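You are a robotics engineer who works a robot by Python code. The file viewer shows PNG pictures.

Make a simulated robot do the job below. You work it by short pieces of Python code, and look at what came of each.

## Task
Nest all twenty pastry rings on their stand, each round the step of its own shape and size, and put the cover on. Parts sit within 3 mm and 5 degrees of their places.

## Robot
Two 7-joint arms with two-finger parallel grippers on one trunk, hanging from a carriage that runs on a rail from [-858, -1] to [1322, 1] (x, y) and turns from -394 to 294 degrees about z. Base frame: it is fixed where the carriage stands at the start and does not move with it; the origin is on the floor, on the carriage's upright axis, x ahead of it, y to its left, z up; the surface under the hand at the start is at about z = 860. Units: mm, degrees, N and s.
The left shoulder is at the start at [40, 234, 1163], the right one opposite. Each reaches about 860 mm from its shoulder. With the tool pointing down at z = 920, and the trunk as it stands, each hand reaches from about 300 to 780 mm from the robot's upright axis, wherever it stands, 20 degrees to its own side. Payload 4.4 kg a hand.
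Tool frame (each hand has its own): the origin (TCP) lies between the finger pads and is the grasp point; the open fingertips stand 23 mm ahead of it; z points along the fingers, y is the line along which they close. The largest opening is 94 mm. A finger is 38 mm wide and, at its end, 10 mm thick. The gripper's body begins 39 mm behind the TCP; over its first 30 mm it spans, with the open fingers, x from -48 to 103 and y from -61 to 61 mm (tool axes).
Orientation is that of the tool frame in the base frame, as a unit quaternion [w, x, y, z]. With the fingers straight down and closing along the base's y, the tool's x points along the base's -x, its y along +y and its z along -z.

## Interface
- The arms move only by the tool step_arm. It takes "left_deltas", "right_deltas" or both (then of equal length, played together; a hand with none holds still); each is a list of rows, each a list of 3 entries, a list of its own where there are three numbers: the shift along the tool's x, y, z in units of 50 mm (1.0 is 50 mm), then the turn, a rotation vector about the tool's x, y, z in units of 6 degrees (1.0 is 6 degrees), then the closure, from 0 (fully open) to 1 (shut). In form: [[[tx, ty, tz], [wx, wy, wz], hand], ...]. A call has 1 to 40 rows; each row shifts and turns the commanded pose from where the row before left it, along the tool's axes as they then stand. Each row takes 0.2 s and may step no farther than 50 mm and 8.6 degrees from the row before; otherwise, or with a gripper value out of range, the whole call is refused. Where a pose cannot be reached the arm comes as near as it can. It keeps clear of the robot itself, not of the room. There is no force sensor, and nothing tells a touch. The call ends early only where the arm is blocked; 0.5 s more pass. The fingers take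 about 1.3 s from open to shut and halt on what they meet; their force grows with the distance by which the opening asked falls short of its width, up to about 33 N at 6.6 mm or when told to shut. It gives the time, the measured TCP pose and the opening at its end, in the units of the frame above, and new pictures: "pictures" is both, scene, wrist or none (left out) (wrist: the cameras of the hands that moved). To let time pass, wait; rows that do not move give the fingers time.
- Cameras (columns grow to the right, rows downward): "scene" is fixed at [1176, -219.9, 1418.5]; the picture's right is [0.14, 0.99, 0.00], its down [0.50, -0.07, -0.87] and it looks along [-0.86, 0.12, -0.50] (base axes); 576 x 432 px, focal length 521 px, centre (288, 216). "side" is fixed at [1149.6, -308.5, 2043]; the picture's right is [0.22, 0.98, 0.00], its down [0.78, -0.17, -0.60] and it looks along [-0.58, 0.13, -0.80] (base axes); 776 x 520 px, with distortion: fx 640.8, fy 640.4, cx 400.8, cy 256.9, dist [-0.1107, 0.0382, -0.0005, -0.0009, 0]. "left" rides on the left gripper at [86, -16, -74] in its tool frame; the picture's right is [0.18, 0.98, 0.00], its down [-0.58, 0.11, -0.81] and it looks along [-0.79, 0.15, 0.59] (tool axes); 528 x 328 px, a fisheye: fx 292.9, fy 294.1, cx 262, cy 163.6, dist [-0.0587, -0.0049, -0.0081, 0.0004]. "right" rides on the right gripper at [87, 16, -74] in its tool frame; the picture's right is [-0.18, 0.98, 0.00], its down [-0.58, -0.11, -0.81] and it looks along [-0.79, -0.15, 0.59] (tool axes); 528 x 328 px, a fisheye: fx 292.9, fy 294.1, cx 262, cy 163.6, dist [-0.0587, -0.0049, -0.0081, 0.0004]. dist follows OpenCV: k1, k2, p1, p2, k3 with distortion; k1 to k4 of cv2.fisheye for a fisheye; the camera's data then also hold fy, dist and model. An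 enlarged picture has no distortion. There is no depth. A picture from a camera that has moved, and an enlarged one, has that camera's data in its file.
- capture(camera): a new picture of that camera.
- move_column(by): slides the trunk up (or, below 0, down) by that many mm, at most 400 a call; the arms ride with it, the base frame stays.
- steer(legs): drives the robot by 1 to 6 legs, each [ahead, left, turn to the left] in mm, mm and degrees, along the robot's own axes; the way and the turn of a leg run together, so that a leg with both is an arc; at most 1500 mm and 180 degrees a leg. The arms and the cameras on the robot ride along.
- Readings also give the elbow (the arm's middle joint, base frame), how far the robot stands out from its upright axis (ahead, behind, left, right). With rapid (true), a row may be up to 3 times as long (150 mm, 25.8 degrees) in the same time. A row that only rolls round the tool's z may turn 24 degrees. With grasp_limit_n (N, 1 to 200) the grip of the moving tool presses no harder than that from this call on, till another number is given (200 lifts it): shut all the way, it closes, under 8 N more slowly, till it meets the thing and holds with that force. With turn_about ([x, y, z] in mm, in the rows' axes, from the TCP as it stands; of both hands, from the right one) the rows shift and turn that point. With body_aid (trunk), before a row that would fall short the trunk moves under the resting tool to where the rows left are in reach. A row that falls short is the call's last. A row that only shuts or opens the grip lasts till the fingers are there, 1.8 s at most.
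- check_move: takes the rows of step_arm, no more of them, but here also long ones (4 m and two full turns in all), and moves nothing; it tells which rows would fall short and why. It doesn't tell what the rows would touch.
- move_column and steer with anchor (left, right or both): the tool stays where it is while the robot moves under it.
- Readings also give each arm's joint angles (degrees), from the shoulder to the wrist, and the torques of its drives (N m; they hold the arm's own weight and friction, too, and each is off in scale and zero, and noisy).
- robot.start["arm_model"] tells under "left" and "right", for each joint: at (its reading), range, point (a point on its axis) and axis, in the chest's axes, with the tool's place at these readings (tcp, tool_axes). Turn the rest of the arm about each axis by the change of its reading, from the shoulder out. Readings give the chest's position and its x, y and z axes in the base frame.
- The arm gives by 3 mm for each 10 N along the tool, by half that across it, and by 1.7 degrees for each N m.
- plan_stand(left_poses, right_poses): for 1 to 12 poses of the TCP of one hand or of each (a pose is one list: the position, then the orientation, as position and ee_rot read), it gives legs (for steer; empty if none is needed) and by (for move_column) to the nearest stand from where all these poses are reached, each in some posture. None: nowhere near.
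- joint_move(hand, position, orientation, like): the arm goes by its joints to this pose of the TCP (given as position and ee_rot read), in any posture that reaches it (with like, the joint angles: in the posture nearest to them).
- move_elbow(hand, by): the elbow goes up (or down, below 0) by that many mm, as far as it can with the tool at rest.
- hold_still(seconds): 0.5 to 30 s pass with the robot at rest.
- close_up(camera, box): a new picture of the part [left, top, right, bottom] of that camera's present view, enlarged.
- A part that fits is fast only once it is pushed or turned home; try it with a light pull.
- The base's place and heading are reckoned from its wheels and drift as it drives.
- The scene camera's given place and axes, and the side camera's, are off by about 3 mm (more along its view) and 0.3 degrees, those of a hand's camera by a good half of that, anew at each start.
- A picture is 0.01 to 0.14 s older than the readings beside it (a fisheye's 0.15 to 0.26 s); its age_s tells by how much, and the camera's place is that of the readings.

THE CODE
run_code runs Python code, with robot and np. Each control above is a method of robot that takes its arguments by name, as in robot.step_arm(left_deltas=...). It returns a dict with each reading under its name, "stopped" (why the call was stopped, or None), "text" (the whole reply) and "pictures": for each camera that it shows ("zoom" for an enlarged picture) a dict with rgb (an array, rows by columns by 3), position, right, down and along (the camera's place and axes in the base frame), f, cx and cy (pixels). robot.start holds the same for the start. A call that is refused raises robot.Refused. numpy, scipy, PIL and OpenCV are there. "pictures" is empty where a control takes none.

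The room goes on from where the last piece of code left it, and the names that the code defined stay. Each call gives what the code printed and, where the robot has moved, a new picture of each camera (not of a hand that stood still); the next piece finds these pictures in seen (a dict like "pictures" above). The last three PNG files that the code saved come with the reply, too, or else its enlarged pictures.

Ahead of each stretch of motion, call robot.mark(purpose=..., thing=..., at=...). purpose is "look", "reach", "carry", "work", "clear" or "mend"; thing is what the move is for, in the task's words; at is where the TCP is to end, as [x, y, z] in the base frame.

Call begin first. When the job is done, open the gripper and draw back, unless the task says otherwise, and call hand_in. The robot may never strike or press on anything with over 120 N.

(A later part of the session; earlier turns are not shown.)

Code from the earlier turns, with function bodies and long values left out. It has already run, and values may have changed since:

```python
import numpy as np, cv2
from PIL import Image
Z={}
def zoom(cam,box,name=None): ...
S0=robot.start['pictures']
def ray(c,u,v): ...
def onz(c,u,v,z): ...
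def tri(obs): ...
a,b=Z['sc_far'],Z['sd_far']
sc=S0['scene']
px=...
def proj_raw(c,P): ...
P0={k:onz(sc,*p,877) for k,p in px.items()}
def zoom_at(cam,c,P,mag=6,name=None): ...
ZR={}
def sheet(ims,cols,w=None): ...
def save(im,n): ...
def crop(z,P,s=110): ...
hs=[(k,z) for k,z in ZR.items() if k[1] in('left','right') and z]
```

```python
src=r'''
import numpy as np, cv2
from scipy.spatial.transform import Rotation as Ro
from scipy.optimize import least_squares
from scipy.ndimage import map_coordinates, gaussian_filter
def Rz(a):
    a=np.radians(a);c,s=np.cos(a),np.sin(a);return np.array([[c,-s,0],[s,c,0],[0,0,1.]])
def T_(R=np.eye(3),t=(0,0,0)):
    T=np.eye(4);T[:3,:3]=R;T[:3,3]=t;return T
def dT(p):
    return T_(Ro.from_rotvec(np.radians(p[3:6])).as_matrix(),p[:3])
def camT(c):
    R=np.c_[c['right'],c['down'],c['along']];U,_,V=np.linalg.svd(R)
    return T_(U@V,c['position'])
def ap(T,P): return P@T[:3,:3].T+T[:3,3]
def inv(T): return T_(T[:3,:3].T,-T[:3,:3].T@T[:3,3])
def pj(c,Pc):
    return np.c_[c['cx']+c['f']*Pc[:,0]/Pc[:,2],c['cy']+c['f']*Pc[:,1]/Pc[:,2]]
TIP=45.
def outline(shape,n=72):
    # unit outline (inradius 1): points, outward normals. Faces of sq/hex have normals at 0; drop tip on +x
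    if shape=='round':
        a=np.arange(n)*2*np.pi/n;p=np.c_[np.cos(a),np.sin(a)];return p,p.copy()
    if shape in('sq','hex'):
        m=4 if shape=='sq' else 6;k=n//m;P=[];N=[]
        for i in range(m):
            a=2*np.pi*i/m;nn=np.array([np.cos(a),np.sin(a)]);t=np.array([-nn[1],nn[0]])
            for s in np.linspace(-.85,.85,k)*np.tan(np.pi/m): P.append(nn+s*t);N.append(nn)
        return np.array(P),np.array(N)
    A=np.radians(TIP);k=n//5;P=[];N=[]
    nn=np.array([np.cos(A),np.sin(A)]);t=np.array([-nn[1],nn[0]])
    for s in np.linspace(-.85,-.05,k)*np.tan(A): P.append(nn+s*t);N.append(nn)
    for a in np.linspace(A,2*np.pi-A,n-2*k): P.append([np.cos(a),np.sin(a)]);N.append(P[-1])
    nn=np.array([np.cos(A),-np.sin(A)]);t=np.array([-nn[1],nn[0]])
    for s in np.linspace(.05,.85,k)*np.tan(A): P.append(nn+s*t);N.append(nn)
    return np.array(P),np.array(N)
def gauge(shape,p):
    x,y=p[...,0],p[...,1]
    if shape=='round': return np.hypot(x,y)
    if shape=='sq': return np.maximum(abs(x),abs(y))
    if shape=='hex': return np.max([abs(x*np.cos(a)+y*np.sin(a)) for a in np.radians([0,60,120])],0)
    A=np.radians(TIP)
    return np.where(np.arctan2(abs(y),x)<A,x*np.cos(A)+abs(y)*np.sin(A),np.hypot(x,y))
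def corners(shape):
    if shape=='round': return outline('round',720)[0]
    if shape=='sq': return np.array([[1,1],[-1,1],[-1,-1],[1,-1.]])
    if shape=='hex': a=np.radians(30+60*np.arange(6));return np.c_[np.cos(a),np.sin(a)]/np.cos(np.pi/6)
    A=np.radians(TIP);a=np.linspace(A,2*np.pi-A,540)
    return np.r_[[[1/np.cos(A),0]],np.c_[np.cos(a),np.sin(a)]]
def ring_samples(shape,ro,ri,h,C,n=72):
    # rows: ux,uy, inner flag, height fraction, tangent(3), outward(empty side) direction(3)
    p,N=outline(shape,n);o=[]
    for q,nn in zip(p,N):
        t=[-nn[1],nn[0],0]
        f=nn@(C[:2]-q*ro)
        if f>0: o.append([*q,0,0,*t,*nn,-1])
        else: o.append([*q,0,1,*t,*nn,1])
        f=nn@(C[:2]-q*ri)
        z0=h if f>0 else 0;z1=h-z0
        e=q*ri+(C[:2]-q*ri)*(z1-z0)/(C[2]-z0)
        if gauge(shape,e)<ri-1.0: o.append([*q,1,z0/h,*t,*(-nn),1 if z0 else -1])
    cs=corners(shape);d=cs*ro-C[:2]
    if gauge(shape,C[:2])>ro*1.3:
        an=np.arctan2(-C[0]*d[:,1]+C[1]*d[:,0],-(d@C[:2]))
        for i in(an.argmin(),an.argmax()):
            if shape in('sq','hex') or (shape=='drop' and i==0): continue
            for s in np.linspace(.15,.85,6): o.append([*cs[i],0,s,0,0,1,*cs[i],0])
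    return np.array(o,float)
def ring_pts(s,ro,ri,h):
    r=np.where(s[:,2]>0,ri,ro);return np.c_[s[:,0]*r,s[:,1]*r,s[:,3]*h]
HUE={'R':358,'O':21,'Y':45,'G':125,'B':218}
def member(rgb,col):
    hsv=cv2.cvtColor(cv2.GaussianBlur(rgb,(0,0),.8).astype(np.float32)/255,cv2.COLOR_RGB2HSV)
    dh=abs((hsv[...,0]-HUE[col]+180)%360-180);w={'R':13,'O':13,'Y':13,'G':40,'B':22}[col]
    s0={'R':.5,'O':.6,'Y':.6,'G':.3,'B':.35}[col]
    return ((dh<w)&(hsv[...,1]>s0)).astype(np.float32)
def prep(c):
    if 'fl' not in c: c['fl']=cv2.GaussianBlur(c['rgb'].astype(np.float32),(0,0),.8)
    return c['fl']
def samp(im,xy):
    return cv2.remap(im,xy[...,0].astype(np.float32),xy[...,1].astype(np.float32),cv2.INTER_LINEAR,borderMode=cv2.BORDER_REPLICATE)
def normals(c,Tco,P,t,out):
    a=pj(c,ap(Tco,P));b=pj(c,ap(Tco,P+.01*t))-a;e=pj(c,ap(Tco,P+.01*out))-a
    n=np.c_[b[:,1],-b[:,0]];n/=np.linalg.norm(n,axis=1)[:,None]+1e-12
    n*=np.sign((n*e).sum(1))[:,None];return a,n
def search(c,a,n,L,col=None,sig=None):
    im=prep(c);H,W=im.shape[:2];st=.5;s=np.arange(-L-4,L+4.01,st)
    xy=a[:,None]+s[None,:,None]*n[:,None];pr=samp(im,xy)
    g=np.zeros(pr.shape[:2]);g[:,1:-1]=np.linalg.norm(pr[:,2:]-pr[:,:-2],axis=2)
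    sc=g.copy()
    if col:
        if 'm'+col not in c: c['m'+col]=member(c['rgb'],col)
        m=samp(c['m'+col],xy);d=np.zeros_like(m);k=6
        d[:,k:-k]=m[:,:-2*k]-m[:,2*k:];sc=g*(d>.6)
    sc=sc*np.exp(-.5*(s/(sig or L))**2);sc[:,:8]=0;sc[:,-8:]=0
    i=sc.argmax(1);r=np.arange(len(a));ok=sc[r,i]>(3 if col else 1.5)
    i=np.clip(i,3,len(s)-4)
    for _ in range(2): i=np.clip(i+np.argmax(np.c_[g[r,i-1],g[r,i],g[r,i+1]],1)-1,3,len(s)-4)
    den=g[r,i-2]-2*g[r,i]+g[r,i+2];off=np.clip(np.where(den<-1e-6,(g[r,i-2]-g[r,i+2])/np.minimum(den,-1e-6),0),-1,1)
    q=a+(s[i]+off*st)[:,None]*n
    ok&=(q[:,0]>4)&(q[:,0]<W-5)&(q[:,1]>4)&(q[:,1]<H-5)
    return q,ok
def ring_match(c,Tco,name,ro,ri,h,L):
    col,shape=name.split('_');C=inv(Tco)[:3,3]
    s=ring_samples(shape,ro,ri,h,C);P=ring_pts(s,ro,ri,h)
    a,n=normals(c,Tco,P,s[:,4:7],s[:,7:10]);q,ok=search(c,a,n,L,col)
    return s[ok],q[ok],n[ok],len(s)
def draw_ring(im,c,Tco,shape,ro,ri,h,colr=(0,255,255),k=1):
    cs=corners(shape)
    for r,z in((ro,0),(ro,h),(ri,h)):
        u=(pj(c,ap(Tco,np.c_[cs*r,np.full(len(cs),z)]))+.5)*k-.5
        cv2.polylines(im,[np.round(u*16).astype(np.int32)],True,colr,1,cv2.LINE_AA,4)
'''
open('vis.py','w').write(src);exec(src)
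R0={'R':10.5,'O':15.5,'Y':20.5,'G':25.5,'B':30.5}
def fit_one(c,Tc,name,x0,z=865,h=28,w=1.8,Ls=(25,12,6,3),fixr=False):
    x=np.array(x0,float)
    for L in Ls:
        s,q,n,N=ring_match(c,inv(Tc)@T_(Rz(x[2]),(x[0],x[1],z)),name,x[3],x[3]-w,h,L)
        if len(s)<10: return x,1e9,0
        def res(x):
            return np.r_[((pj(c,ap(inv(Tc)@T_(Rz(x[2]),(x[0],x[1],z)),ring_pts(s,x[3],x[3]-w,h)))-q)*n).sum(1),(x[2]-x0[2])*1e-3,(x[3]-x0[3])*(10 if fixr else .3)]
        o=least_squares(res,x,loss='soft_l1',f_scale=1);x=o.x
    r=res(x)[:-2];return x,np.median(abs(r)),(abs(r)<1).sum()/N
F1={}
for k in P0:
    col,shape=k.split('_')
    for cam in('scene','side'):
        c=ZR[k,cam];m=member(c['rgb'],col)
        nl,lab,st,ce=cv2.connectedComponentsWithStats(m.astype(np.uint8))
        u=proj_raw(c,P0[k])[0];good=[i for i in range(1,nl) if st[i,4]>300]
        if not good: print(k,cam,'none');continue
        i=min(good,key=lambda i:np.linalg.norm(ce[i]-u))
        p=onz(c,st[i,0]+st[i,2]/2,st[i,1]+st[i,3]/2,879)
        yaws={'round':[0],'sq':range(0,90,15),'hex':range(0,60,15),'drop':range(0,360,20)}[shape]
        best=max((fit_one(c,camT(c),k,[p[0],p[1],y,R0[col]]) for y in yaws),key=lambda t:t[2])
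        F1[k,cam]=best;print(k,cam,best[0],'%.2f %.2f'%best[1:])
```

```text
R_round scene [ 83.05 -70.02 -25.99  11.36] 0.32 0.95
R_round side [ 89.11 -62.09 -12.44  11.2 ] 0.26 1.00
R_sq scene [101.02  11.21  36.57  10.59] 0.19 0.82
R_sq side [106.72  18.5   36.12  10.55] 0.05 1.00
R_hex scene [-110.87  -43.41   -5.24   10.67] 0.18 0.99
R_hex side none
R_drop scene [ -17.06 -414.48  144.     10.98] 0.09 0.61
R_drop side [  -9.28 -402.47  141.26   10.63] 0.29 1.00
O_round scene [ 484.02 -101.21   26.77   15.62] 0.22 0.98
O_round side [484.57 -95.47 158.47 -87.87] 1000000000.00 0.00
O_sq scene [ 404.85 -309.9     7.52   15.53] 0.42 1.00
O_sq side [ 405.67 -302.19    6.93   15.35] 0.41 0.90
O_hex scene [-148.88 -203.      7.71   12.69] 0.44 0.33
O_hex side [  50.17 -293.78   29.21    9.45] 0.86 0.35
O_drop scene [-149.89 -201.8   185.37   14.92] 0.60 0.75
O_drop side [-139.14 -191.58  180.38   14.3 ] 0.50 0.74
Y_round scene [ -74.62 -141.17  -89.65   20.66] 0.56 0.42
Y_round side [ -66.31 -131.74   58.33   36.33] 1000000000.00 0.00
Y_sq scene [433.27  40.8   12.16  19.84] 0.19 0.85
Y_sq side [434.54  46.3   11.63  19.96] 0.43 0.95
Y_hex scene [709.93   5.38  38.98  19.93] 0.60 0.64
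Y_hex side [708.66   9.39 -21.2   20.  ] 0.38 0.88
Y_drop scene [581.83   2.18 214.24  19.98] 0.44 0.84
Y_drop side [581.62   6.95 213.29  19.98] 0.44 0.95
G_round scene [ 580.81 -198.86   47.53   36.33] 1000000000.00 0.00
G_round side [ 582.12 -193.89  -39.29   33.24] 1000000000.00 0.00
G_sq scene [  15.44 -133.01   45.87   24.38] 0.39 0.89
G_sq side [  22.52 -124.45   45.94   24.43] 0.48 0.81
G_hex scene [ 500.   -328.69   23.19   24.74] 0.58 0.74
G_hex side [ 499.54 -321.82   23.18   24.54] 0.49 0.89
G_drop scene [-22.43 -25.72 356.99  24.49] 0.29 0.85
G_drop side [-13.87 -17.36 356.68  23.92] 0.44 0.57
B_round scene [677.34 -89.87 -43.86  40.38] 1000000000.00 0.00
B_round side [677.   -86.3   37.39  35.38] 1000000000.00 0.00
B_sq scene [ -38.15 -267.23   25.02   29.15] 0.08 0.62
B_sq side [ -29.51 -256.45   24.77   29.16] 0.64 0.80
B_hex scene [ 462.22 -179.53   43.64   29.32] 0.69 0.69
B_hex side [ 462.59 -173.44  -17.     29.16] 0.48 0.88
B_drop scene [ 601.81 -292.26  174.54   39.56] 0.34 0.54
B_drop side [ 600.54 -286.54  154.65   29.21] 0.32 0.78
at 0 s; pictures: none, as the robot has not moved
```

```python
init={'R_round':(86,-66,0),'R_sq':(104,15,36),'R_hex':(-107,-39,-5),'R_drop':(-13,-408,142),'O_round':(484,-98,0),'O_sq':(405,-306,7),'O_hex':(53,-302,45),'O_drop':(-145,-197,181),'Y_round':(-70,-136,0),'Y_sq':(434,43,12),'Y_hex':(709,7,39),'Y_drop':(582,4,214),'G_round':(581,-196,0),'G_sq':(19,-129,46),'G_hex':(500,-325,23),'G_drop':(-18,-21,357),'B_round':(677,-88,0),'B_sq':(-34,-262,25),'B_hex':(462,-176,43),'B_drop':(601,-289,155)}
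names=list(init)
R0={'R':10.7,'O':15.3,'Y':19.9,'G':24.5,'B':29.1}
cams=['scene','side','left','right']
views=[(k,cam,z) for (k,cam),z in ZR.items() if z is not None and (k,cam) not in[('R_hex','side'),('O_hex','scene')]]
views+=[('B_hex','left',ZR['B_drop','left']),('G_hex','left',ZR['B_drop','left']),('B_hex','right',ZR['Y_drop','right']),('O_round','right',ZR['Y_drop','right']),('O_sq','left',ZR['G_hex','left'])]
def unpack(x):
    return x[:24].reshape(4,6),x[24],x[25],x[26],x[27:32],x[32:].reshape(-1,3)
x=np.r_[np.zeros(24),865,28,1.8,[R0[c] for c in 'ROYGB'],np.array([init[k] for k in names]).ravel()].astype(float)
x[0:3]=[3,3,0];x[6:9]=[-2,-3,0]
def Tco_(x,k,cam,c):
    dc,z,h,w,rs,ps=unpack(x);p=ps[names.index(k)]
    Tc=camT(c)@dT(np.r_[0,0,0,dc[cams.index(cam)][3:]]);Tc[:3,3]+=dc[cams.index(cam)][:3]
    return inv(Tc)@T_(Rz(p[2]),(p[0],p[1],z)),rs['ROYGB'.index(k[0])],w,h
for L in (20,12,8,5,3,2.5):
    M=[]
    for k,cam,c in views:
        if L>12 and cam in('left','right'): continue
        Tco,r,w,h=Tco_(x,k,cam,c);s,q,n,N=ring_match(c,Tco,k,r,r-w,h,L*(2 if L==12 and cam in('left','right') else 1))
        if len(s)>10:M.append((k,cam,c,s,q,n,N))
    x0=x.copy()
    def rv(x,m):
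        k,cam,c,s,q,n,N=m;Tco,r,w,h=Tco_(x,k,cam,c)
        return ((pj(c,ap(Tco,ring_pts(s,r,r-w,h)))-q)*n).sum(1)
    def res(x):
        dc,z,h,w,rs,ps=unpack(x)
        pri=(dc/np.array([[3,3,3,.3,.3,.3]]*2+[[1.7,1.7,1.7,.2,.2,.2]]*2)).ravel()*.5
        yp=[(ps[i,2]-unpack(x0)[5][i,2])*(10 if 'round' in k else .05) for i,k in enumerate(names)]
        return np.concatenate([rv(x,m) for m in M]+[pri,yp])
    x=least_squares(res,x,loss='soft_l1',f_scale=.7,max_nfev=15).x
    print(L,unpack(x)[1:5])
dc,z,h,w,rs,ps=unpack(x);print(dc)
for m in M: r=rv(x,m);print(m[0],m[1],len(r),m[6],'%.2f %.2f'%(np.median(abs(r)),r.mean()))
for k,p in zip(names,ps):print(k,p)
xb=x.copy()
```

```text
20 (np.float64(862.5450172552576), np.float64(27.606820366829066), np.float64(1.538743468878431), array([10.75, 15.27, 19.8 , 24.55, 29.19]))
12 (np.float64(861.010154007951), np.float64(27.562615675322117), np.float64(1.5078467785290555), array([10.84, 15.34, 19.94, 24.6 , 29.26]))
8 (np.float64(861.4442128675278), np.float64(27.45439401213746), np.float64(1.6020360268664093), array([10.87, 15.36, 20.  , 24.65, 29.29]))
5 (np.float64(861.5772437610289), np.float64(27.435582672954276), np.float64(1.6311548905930566), array([10.87, 15.39, 20.02, 24.66, 29.3 ]))
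3 (np.float64(861.6752168854279), np.float64(27.368032277432732), np.float64(1.704316881258357), array([10.89, 15.43, 20.06, 24.7 , 29.32]))
2.5 (np.float64(861.6741204105269), np.float64(27.335079163845872), np.float64(1.7450468861264414), array([10.9 , 15.44, 20.07, 24.71, 29.32]))
[[-5.28  0.64 -2.48 -0.13  0.47 -0.02]
 [ 4.11  1.21 -0.13  0.17 -0.05 -0.01]
 [ 4.02  0.98 -0.08 -0.08 -0.02 -0.06]
 [-3.33 -1.9   0.86  0.06  0.3   0.1 ]]
R_round scene 84 84 0.12 0.14
R_round side 84 84 0.11 0.04
R_sq scene 69 72 0.31 -0.26
R_sq side 72 72 0.08 0.06
R_hex scene 72 72 0.15 -0.12
R_drop scene 51 84 0.17 -0.12
R_drop side 84 84 0.09 0.08
O_round scene 84 84 0.30 -0.22
O_round side 124 124 0.22 -0.16
O_sq scene 72 72 0.35 -0.39
O_sq side 113 116 0.24 0.12
O_hex side 52 86 0.99 0.48
O_drop scene 84 84 0.73 0.40
O_drop side 86 86 1.26 1.10
Y_round scene 58 84 0.50 0.55
Y_round side 72 112 0.95 0.58
Y_sq scene 86 86 0.19 0.03
Y_sq side 116 116 0.20 0.04
Y_hex scene 96 107 0.16 -0.05
Y_hex side 113 126 0.12 0.01
Y_drop scene 95 97 0.30 -0.24
Y_drop side 123 126 0.08 -0.06
G_round scene 111 122 0.12 -0.10
G_round side 122 138 0.15 0.15
G_sq scene 72 72 0.36 0.31
G_sq side 114 114 0.27 0.25
G_hex scene 98 107 0.17 -0.13
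G_hex side 121 127 0.21 0.13
G_drop scene 81 84 0.19 0.21
G_drop side 101 129 0.35 0.35
B_round scene 117 132 0.11 -0.08
B_round side 120 142 0.15 0.02
B_sq scene 50 72 0.14 -0.05
B_sq side 120 120 0.17 0.23
B_hex scene 102 112 0.24 -0.12
B_hex side 119 129 0.16 0.09
B_drop scene 110 131 0.13 -0.06
B_drop side 117 145 0.16 0.01
B_drop left 129 129 0.46 0.31
B_drop right 122 126 0.15 -0.07
G_round left 120 128 0.38 0.52
G_round right 118 130 0.22 0.17
B_round left 122 129 0.16 -0.05
B_round right 120 122 0.31 0.21
Y_drop left 107 130 0.24 0.06
Y_drop right 77 100 0.50 0.65
Y_hex left 90 95 0.31 -0.09
Y_hex right 71 72 0.55 0.22
G_hex left 111 114 0.46 0.37
B_hex left 118 125 0.40 0.36
G_hex left 112 114 0.58 0.31
B_hex right 119 125 0.14 0.01
O_round right 84 102 0.14 0.09
O_sq left 91 107 0.87 0.08
R_round [ 83.21 -60.06  -0.  ]
R_sq [100.89  21.    36.17]
R_hex [-109.08  -32.31   -4.47]
R_drop [ -15.85 -402.51  143.16]
O_round [481.65 -93.66  -0.  ]
O_sq [ 402.49 -301.46    7.05]
O_hex [  48.43 -299.86   36.96]
O_drop [-147.02 -190.12  184.8 ]
Y_round [ -73.9  -129.94    0.  ]
Y_sq [431.24  48.84  11.66]
Y_hex [707.11  11.72  38.99]
Y_drop [579.29   9.3  213.33]
G_round [ 577.74 -191.95   -0.  ]
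G_sq [  16.1  -122.79   46.05]
G_hex [ 496.98 -321.07   23.03]
G_drop [-21.37 -15.19 356.44]
B_round [674.29 -83.57  -0.  ]
B_sq [ -36.39 -255.69   24.81]
B_hex [ 459.7  -171.88   42.83]
B_drop [ 598.48 -285.47  154.65]
at 0 s; pictures: none, as the robot has not moved
```

```python
DC={cam:dc[i].copy() for i,cam in enumerate(cams)}
def fixT(cam,c):
    Tc=camT(c)@dT(np.r_[0,0,0,DC[cam][3:]]);Tc[:3,3]+=DC[cam][:3];return Tc
def cor(cam,c):
    T=fixT(cam,c);d=dict(c);d.update(position=T[:3,3],right=T[:3,0],down=T[:3,1],along=T[:3,2]);return d
a,b=cor('scene',Z['sc_stand']),cor('side',Z['sd_stand'])
for n,p,q in [('base FL bot',(88,354),(202,489)),('base FL top',(86,335),(198,474)),('base FR top',(524,301),(637,393)),('base BL top',(55,125),(116,137)),('plate FL top',(105,306),(216,443)),('hex top',(194,192),(296,303)),('drop top',(173,104),(255,153)),('sq top',(349,92),(444,122))]:
    print(n,tri([(a,*p),(b,*q)]))
PEG0={'hex':(300,-110,895),'drop':(210,-110,895),'sq':(210,-20,895),'round':(300,-20,895)}
ZP={}
for k,P in PEG0.items():
    for cam in('scene','side'): ZP[k,cam]=zoom_at(cam,S0[cam],np.array(P,float))
up=lambda im,k:cv2.resize(im,None,fx=k,fy=k,interpolation=cv2.INTER_CUBIC)
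save(sheet([up(crop(cor('scene',ZP[k,'scene']),np.array(P),110),3) for k,P in PEG0.items()],2,660),'a')
save(sheet([up(crop(cor('side',ZP[k,'side']),np.array(P),110),3) for k,P in PEG0.items()],2,660),'b')
```

```text
base FL bot (array([ 354.14, -167.48,  865.31]), [np.float64(0.33234413292574766), np.float64(0.33234413292586545)])
base FL top (array([ 351.61, -168.26,  874.05]), [np.float64(0.02701311681506035), np.float64(0.027013116815076725)])
base FR top (array([350.81,  37.65, 873.89]), [np.float64(0.05850070349397083), np.float64(0.05850070349392924)])
base BL top (array([ 148.04, -167.65,  875.74]), [np.float64(0.30925027887354234), np.float64(0.3092502788734693)])
plate FL top (array([ 343.4 , -158.33,  883.73]), [np.float64(0.2021856592421803), np.float64(0.2021856592422009)])
hex top (array([ 295.72, -110.9 ,  913.28]), [np.float64(0.26634344955780437), np.float64(0.26634344955777695)])
drop top (array([ 204.19, -110.08,  913.15]), [np.float64(0.24265212611498357), np.float64(0.24265212611497056)])
sq top (array([205.89, -19.02, 914.59]), [np.float64(0.36884559590305477), np.float64(0.36884559590303145)])
at 0 s; pictures: a.png, b.png
```

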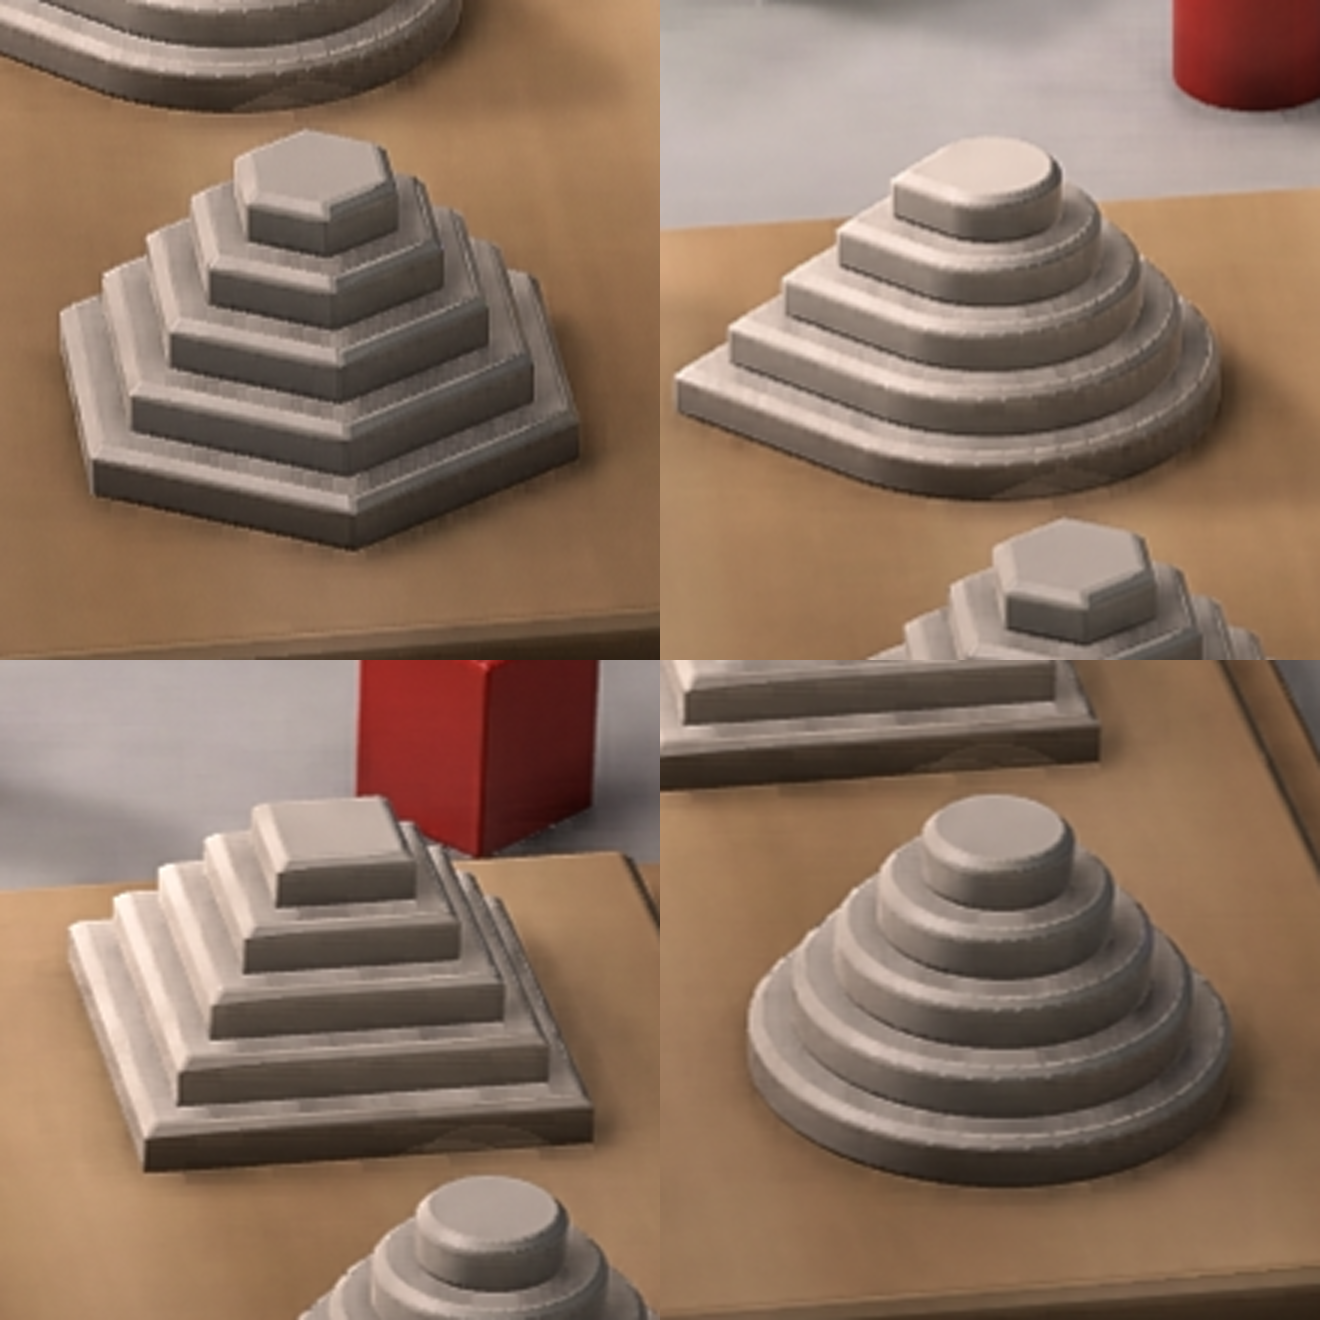

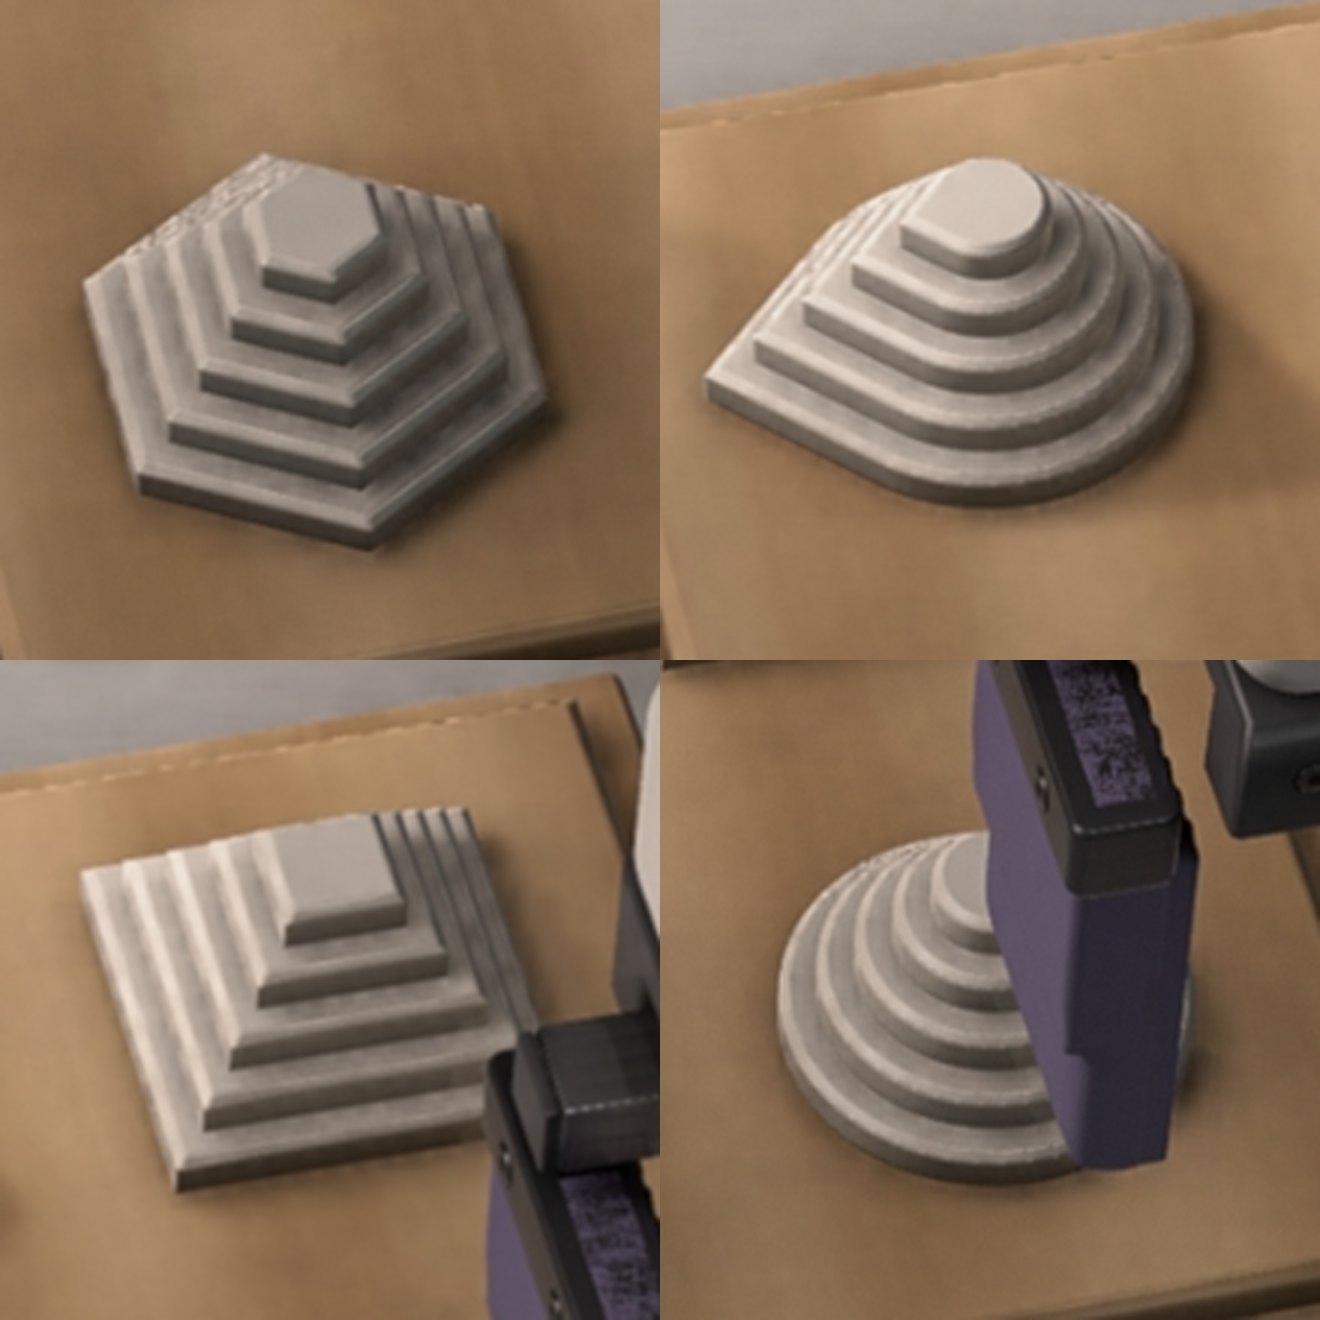

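```python
src2=r'''
SH=['hex','drop','sq','round']
# stand model dict: pos[shape]=(x,y,yaw) in stand frame (origin: plate top centre), r0, dr, sh, ch, plate half, plate h, plate chamfer, base half, base h
def solids(S,placed=()):
    o=[]
    for sh in SH:
        x,y,a=S['pos'][sh]
        for k in range(5):
            o.append((sh,T_(Rz(a),(x,y,0)),S['r0']+k*S['dr'],(4-k)*S['sh'],(5-k)*S['sh'],S['ch']))
    o.append(('sq',np.eye(4),S['ph'],-S['pz'],0,S['pc']))
    o.append(('sq',np.eye(4),S['bh'],-S['pz']-S['bz'],-S['pz'],0))
    for nm in placed:
        k='ROYGB'.index(nm[0]);sh=nm[2:];x,y,a=S['pos'][sh]
        o.append((sh,T_(Rz(a),(x,y,0)),RO[nm[0]]+1.2,(4-k)*S['sh']-.3,(4-k)*S['sh']+RH+.5,0))
    return o
def inside(sol,P,eps=.15):
    m=np.zeros(P.shape[:-1],bool)
    for sh,T,r,z0,z1,ch in sol:
        zz=P[...,2];sel=(zz>z0-1e-3)&(zz<z1-eps)&(abs(P[...,0]-T[0,3])<1.5*r)&(abs(P[...,1]-T[1,3])<1.5*r)&~m
        if not sel.any(): continue
        q=ap(inv(T),P[sel]);m[sel]=gauge(sh,q)<r-eps-np.maximum(0,q[:,2]-(z1-ch))
    return m
def stand_pts(S,s):
    # s rows: solid idx, ux, uy, level (0 bottom, 1 under chamfer, 2 top)
    sol=solids(S);P=np.zeros((len(s),3))
    for i in np.unique(s[:,0]).astype(int):
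        sh,T,r,z0,z1,ch=sol[i];m=s[:,0]==i;l=s[m,3]
        rr=np.where(l==2,r-ch,r);z=np.where(l==0,z0,np.where(l==1,z1-ch,z1))
        P[m]=ap(T,np.c_[s[m,1]*rr,s[m,2]*rr,z])
    return P
def stand_samples(S,C,placed=(),board=True):
    sol=solids(S);o=[]
    for i,(sh,T,r,z0,z1,ch) in enumerate(sol):
        if i>=20 and not board: continue
        p,N=outline(sh,(24,36,36,48,72)[i%5] if i<20 else 120);c=ap(inv(T),C[None])[0]
        for q,nn in zip(p,N):
            f=nn@(c[:2]-q*r);hgt=c[2]-z1;n3=T[:3,:3]@[*nn,0];t=[-n3[1],n3[0],0]
            if f>.2*hgt:
                if i<20: o.append([i,*q,0,*t,*n3,1 if i%5==4 else 0])
                if i==21: o.append([i,*q,2,*t,*n3,3])
                if i==20: o.append([i,*q,0,*t,*n3,3])
            elif f<0:
                l=1 if -f<hgt else 2
                if i<20: o.append([i,*q,l,*t,*n3,1])
                if i==21: o.append([i,*q,2,*t,*n3,2])
    s=np.array(o,float);P=stand_pts(S,s);d=C-P;d/=np.linalg.norm(d,axis=1)[:,None]
    so=solids(S,placed);ts=np.r_[np.arange(.6,12,.6),np.arange(12,110,1.5)]
    P1=P+s[:,7:10]*.1
    vis=~inside(so,P1[:,None]+ts[None,:,None]*d[:,None]).any(1)
    far=(s[:,0]<20)&(s[:,3]>0);P2=P+s[:,7:10]*.8
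    B=P2[:,None]-ts[None,:,None]*d[:,None]
    hit=inside(so[:20]+so[22:],B).any(1)
    g=P2-d*(P2[:,2]/d[:,2])[:,None]
    vis&=~(far&(hit|(abs(g[:,:2]).max(1)>S['ph']-3)))
    return s[vis]
def woodmask(c):
    if 'mN' not in c:
        hsv=cv2.cvtColor(cv2.GaussianBlur(c['rgb'],(0,0),.8).astype(np.float32)/255,cv2.COLOR_RGB2HSV)
        w=((hsv[...,0]>15)&(hsv[...,0]<42)&(hsv[...,1]>.30)&(hsv[...,1]<.68)).astype(np.float32)
        c['mW']=w;c['mN']=1-w
        bad=((hsv[...,1]>.72)|((hsv[...,0]>80)&(hsv[...,0]<300)&(hsv[...,1]>.2))|(hsv[...,2]<.10)).astype(np.uint8)
        c['bad']=cv2.dilate(cv2.morphologyEx(bad,cv2.MORPH_OPEN,np.ones((3,3))),np.ones((7,7))).astype(np.float32)
def stand_match(c,Tcs,S,L,placed=(),board=True,inner=True):
    woodmask(c);C=inv(Tcs)[:3,3];s=stand_samples(S,C,placed,board);P=stand_pts(S,s)
    Pc=ap(Tcs,P);H,W=c['rgb'].shape[:2];u=pj(c,Pc)
    k=(Pc[:,2]>20)&(u[:,0]>3)&(u[:,0]<W-3)&(u[:,1]>3)&(u[:,1]<H-3);s=s[k];P=P[k]
    if not len(s): return s,np.zeros((0,2)),np.zeros((0,2)),0
    a,n=normals(c,Tcs,P,s[:,4:7],s[:,7:10]);q=a.copy();ok=np.zeros(len(s),bool)
    for ty,col in((0,None),(1,'N'),(2,'W'),(3,None)):
        m=s[:,10]==ty
        if m.any() and (col or inner): q[m],ok[m]=search(c,a[m],n[m],L if col else min(L,3),col,None if col else 2)
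    ok&=samp(c['bad'],q[None])[0]<.1
    return s[ok],q[ok],n[ok],len(s)
def draw_stand(im,c,Tcs,S,placed=(),k=1):
    s=stand_samples(S,inv(Tcs)[:3,3],placed);Pc=ap(Tcs,stand_pts(S,s));u=(pj(c,Pc[Pc[:,2]>20])+.5)*k-.5
    for p in u:
        if abs(p).max()<5000: cv2.circle(im,tuple(np.round(p*16).astype(int).tolist()),20,(0,255,0),-1,cv2.LINE_AA,4)
'''
open('vis2.py','w').write(src2);exec(src2)
RO=dict(zip('ROYGB',rs));RH=h;RW=w;ZT=z
def mkS(v):
    return {'pos':{'hex':(v[0],v[1],v[2]),'drop':(v[3],v[4],v[5]),'sq':(v[6],v[7],v[8]),'round':(v[9],v[10],0)},'r0':v[11],'dr':v[12],'sh':v[13],'ch':v[14],'ph':v[15],'pz':v[16],'pc':v[17],'bh':v[18],'bz':v[19]}
# hex: corner toward +x approx ; drop tip toward -y
a,b=cor('scene',ZP['drop','scene']),cor('side',ZP['drop','side'])
v=np.array([45.5,-45.5,30,-45.5,-45.5,-78,-45.5,45.5,0,45.5,45.5,8.3,4.6,6,1.5,93,10,2,103,12.]);ps_=np.array([250,-65,883.7,-.3])
sv=[('scene',ZP[k,'scene']) for k in SH]+[('side',ZP[k,'side']) for k in SH]+[('scene',Z['sc_stand']),('side',Z['sd_stand'])]
def Ts(p): return T_(Rz(p[3]),p[:3])
def ov(c,Tcs,S,k=2,placed=()):
    im=up(c['rgb'],k).copy();draw_stand(im,c,Tcs,S,placed,k);return im
save(ov(Z['sc_stand'],inv(fixT('scene',Z['sc_stand']))@Ts(ps_),mkS(v)),'a')
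save(ov(Z['sd_stand'],inv(fixT('side',Z['sd_stand']))@Ts(ps_),mkS(v)),'b')
```

```text
at 0 s; pictures: a.png, b.png
```

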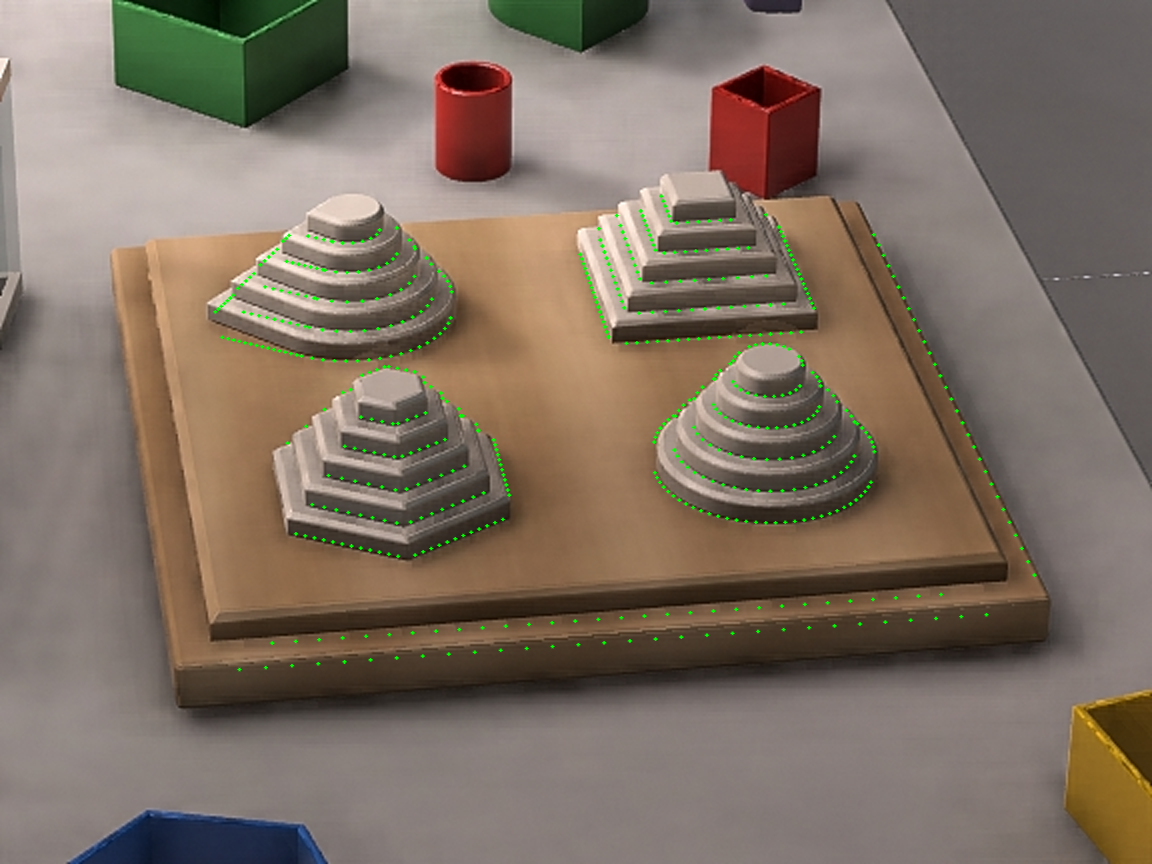

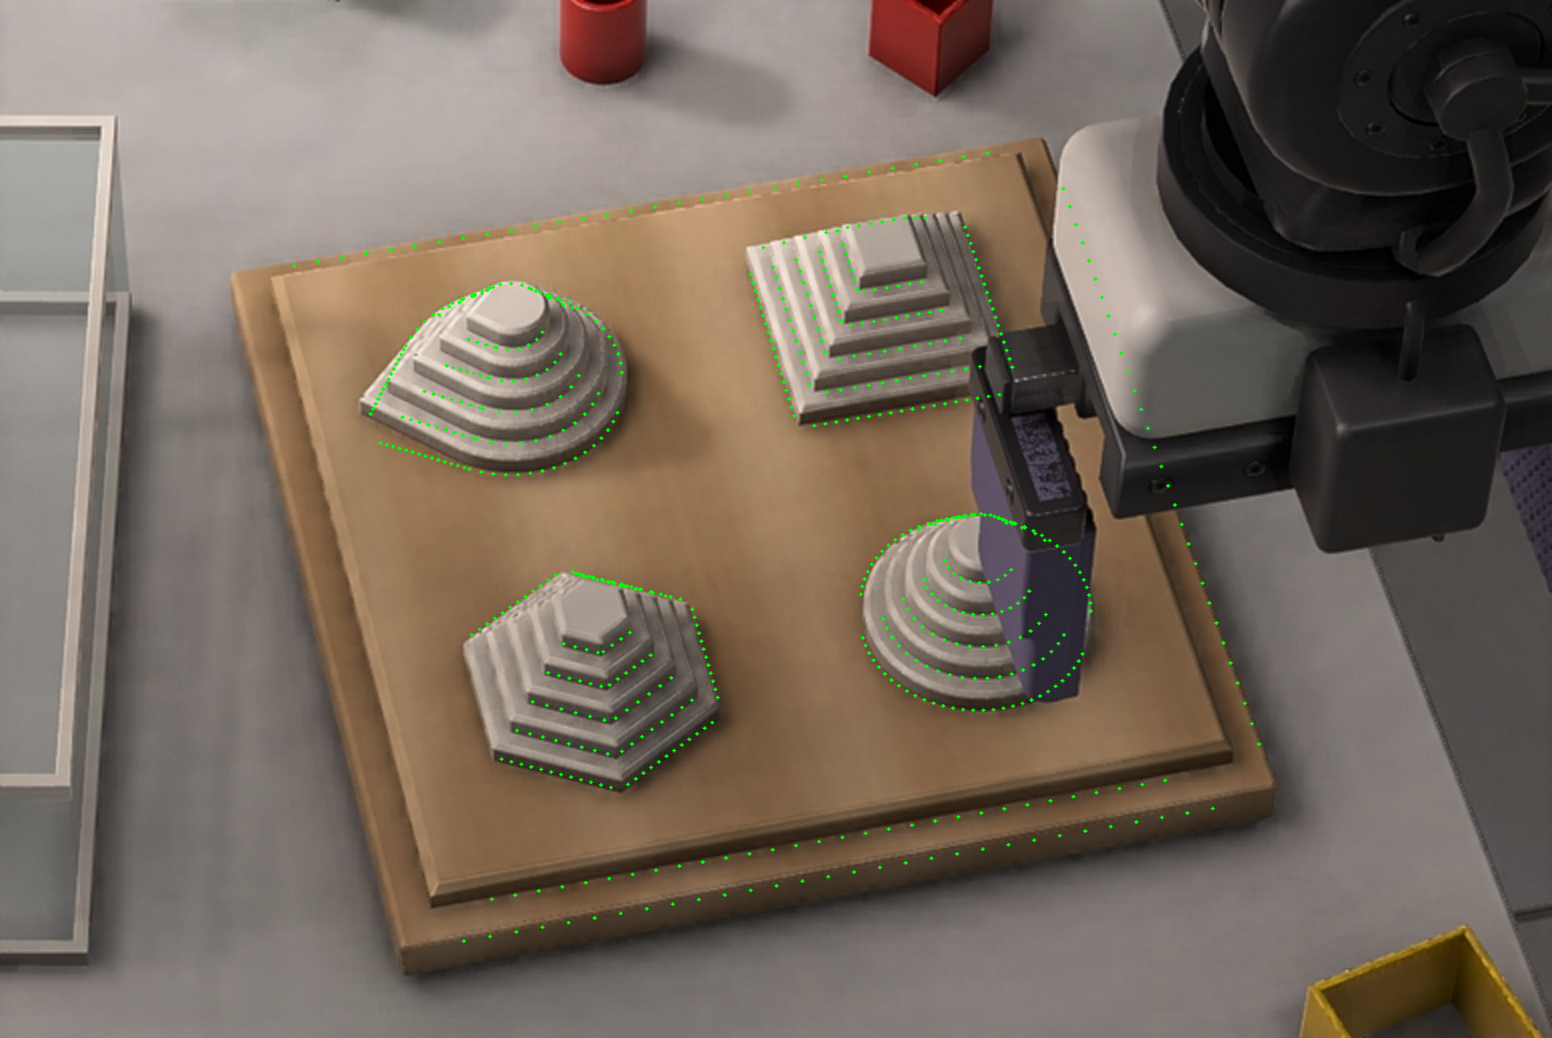

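```python
v[5]=-90;v[16]=8;v[19]=14;v[17]=2
y=np.r_[ps_,v,np.zeros(3)];y00=y.copy()
def TcS(y,cam,c):
    Tc=fixT(cam,c).copy()
    if cam=='side': Tc[:3,3]+=y[24:27]
    return inv(Tc)@Ts(y[:4])
for L in(5,4,3,2,2):
    M=[(cam,c)+stand_match(c,TcS(y,cam,c),mkS(y[4:24]),L) for cam,c in sv]
    def rv(y,m):
        cam,c,s,q,n,N=m;return ((pj(c,ap(TcS(y,cam,c),stand_pts(mkS(y[4:24]),s)))-q)*n).sum(1)
    wp=np.full(27,.2);wp[24:]=3;wp[23]=10
    y=least_squares(lambda y:np.concatenate([rv(y,m) for m in M]+[(y-y00)*wp]),y,loss='soft_l1',f_scale=.5,max_nfev=12).x
    print(y)
for m in M:
    r=rv(y,m);print(m[0],len(r),m[5],[ '%d:%.2f/%.2f'%(t,np.median(r[m[2][:,10]==t]),np.median(abs(r[m[2][:,10]==t]))) for t in range(4) if (m[2][:,10]==t).any()])
save(ov(Z['sc_stand'],TcS(y,'scene',Z['sc_stand']),mkS(y[4:24])),'a')
save(ov(Z['sd_stand'],TcS(y,'side',Z['sd_stand']),mkS(y[4:24])),'b')
```

```text
[250.24 -65.93 883.31   0.09  45.9  -45.16  30.16 -46.39 -43.36 -89.73 -46.23  47.14  -0.08  45.94  46.68   8.15   4.55   6.     0.64  93.69   7.2    2.
 102.68  14.     0.13  -0.01   0.02]
[249.97 -65.9  883.16   0.1   46.05 -45.12  30.12 -46.31 -43.32 -89.68 -46.21  47.15  -0.01  46.05  46.75   8.07   4.56   5.99   0.41  93.69   7.21   2.
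 102.69  14.    -0.02  -0.    -0.  ]
[249.86 -65.88 883.12   0.1   46.13 -45.11  30.09 -46.23 -43.29 -89.81 -46.14  47.15   0.07  46.13  46.77   8.06   4.57   6.     0.42  93.7    7.25   2.
 102.69  14.    -0.09  -0.01  -0.01]
[249.79 -65.86 883.11   0.09  46.16 -45.1   30.02 -46.19 -43.28 -89.86 -46.13  47.14   0.04  46.16  46.77   8.07   4.59   6.01   0.48  93.7    7.28   2.
 102.69  14.    -0.12  -0.02  -0.01]
[249.73 -65.85 883.09   0.1   46.16 -45.1   30.03 -46.19 -43.26 -89.89 -46.13  47.15   0.03  46.16  46.78   8.09   4.59   6.01   0.53  93.7    7.29   2.
 102.7   14.    -0.16  -0.01  -0.01]
scene 480 534 ['0:0.04/0.17', '1:0.01/0.33', '3:0.07/0.34']
scene 390 434 ['0:0.06/0.18', '1:-0.01/0.26']
scene 405 465 ['0:0.00/0.16', '1:0.03/0.40', '2:0.03/0.06']
scene 388 440 ['0:-0.06/0.16', '1:0.03/0.45', '2:0.04/0.05', '3:0.05/0.24']
side 533 658 ['0:-0.08/0.18', '1:-0.15/0.43', '2:0.05/0.15', '3:0.05/0.19']
side 501 630 ['0:-0.15/0.21', '1:-0.04/0.44', '2:0.14/0.21', '3:-0.53/0.53']
side 487 608 ['0:0.22/0.32', '1:-0.27/0.57', '2:-0.14/0.17']
side 569 694 ['0:-0.15/0.20', '1:-0.12/0.44', '2:0.02/0.23', '3:-0.11/0.25']
scene 550 612 ['0:0.16/0.21', '1:-0.04/0.29', '2:0.08/0.11', '3:0.04/0.17']
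side 592 704 ['0:0.04/0.15', '1:-0.16/0.44', '2:-0.01/0.15', '3:0.03/0.14']
at 0 s; pictures: a.png, b.png
```

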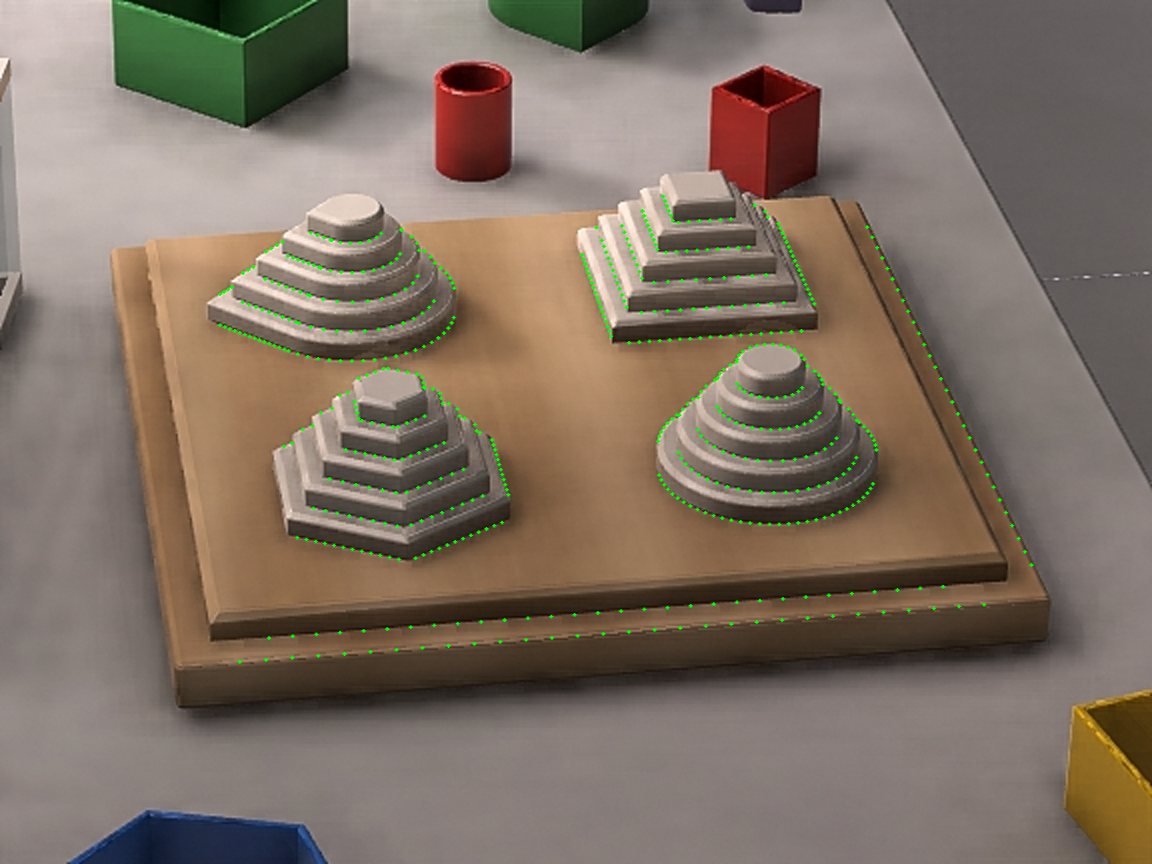

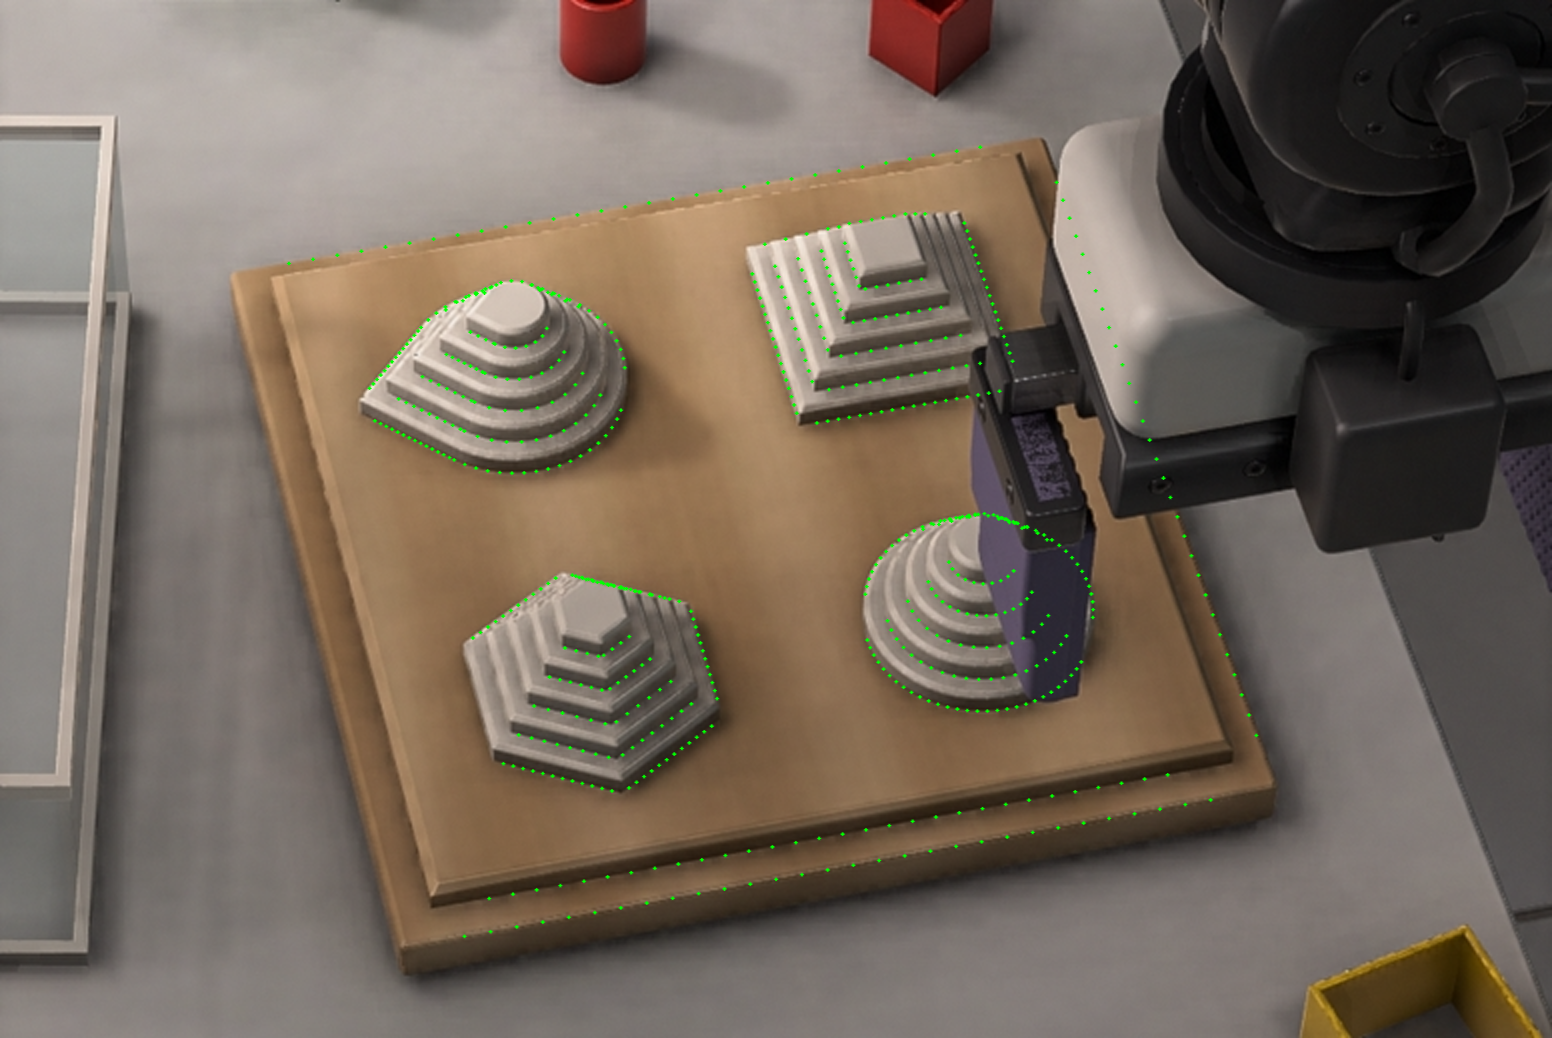

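```python
SM=mkS(y[4:24]);PS=y[:4].copy();print(SM)
zoom('side',[240,185,375,295],'sd_cover')
save(up(Z['sd_cover']['rgb'],2),'a');save(up(Z['sc_cover']['rgb'],2),'b')
z1=zoom('scene',[300,85,420,175]);z2=zoom('side',[420,180,540,260]);z3=zoom('scene',[55,90,185,190]);z4=zoom('side',[230,215,350,305])
save(sheet([z1['rgb'],z2['rgb'],z3['rgb'],z4['rgb']],2,700),'c')
```

```text
{'pos': {'hex': (np.float64(46.158403665168585), np.float64(-45.096087578449264), np.float64(30.029042575161768)), 'drop': (np.float64(-46.188418290731725), np.float64(-43.255837755437014), np.float64(-89.8877266543405)), 'sq': (np.float64(-46.13436398352158), np.float64(47.150874831965034), np.float64(0.02949534480992709)), 'round': (np.float64(46.157563935206014), np.float64(46.77511611167478), 0)}, 'r0': np.float64(8.088236225567202), 'dr': np.float64(4.5876672067701865), 'sh': np.float64(6.008940789485447), 'ch': np.float64(0.5307942441683544), 'ph': np.float64(93.70092680723877), 'pz': np.float64(7.289485771403747), 'pc': np.float64(2.0), 'bh': np.float64(102.69735096314892), 'bz': np.float64(14.0)}
at 0 s; pictures: a.png, b.png, c.png
```

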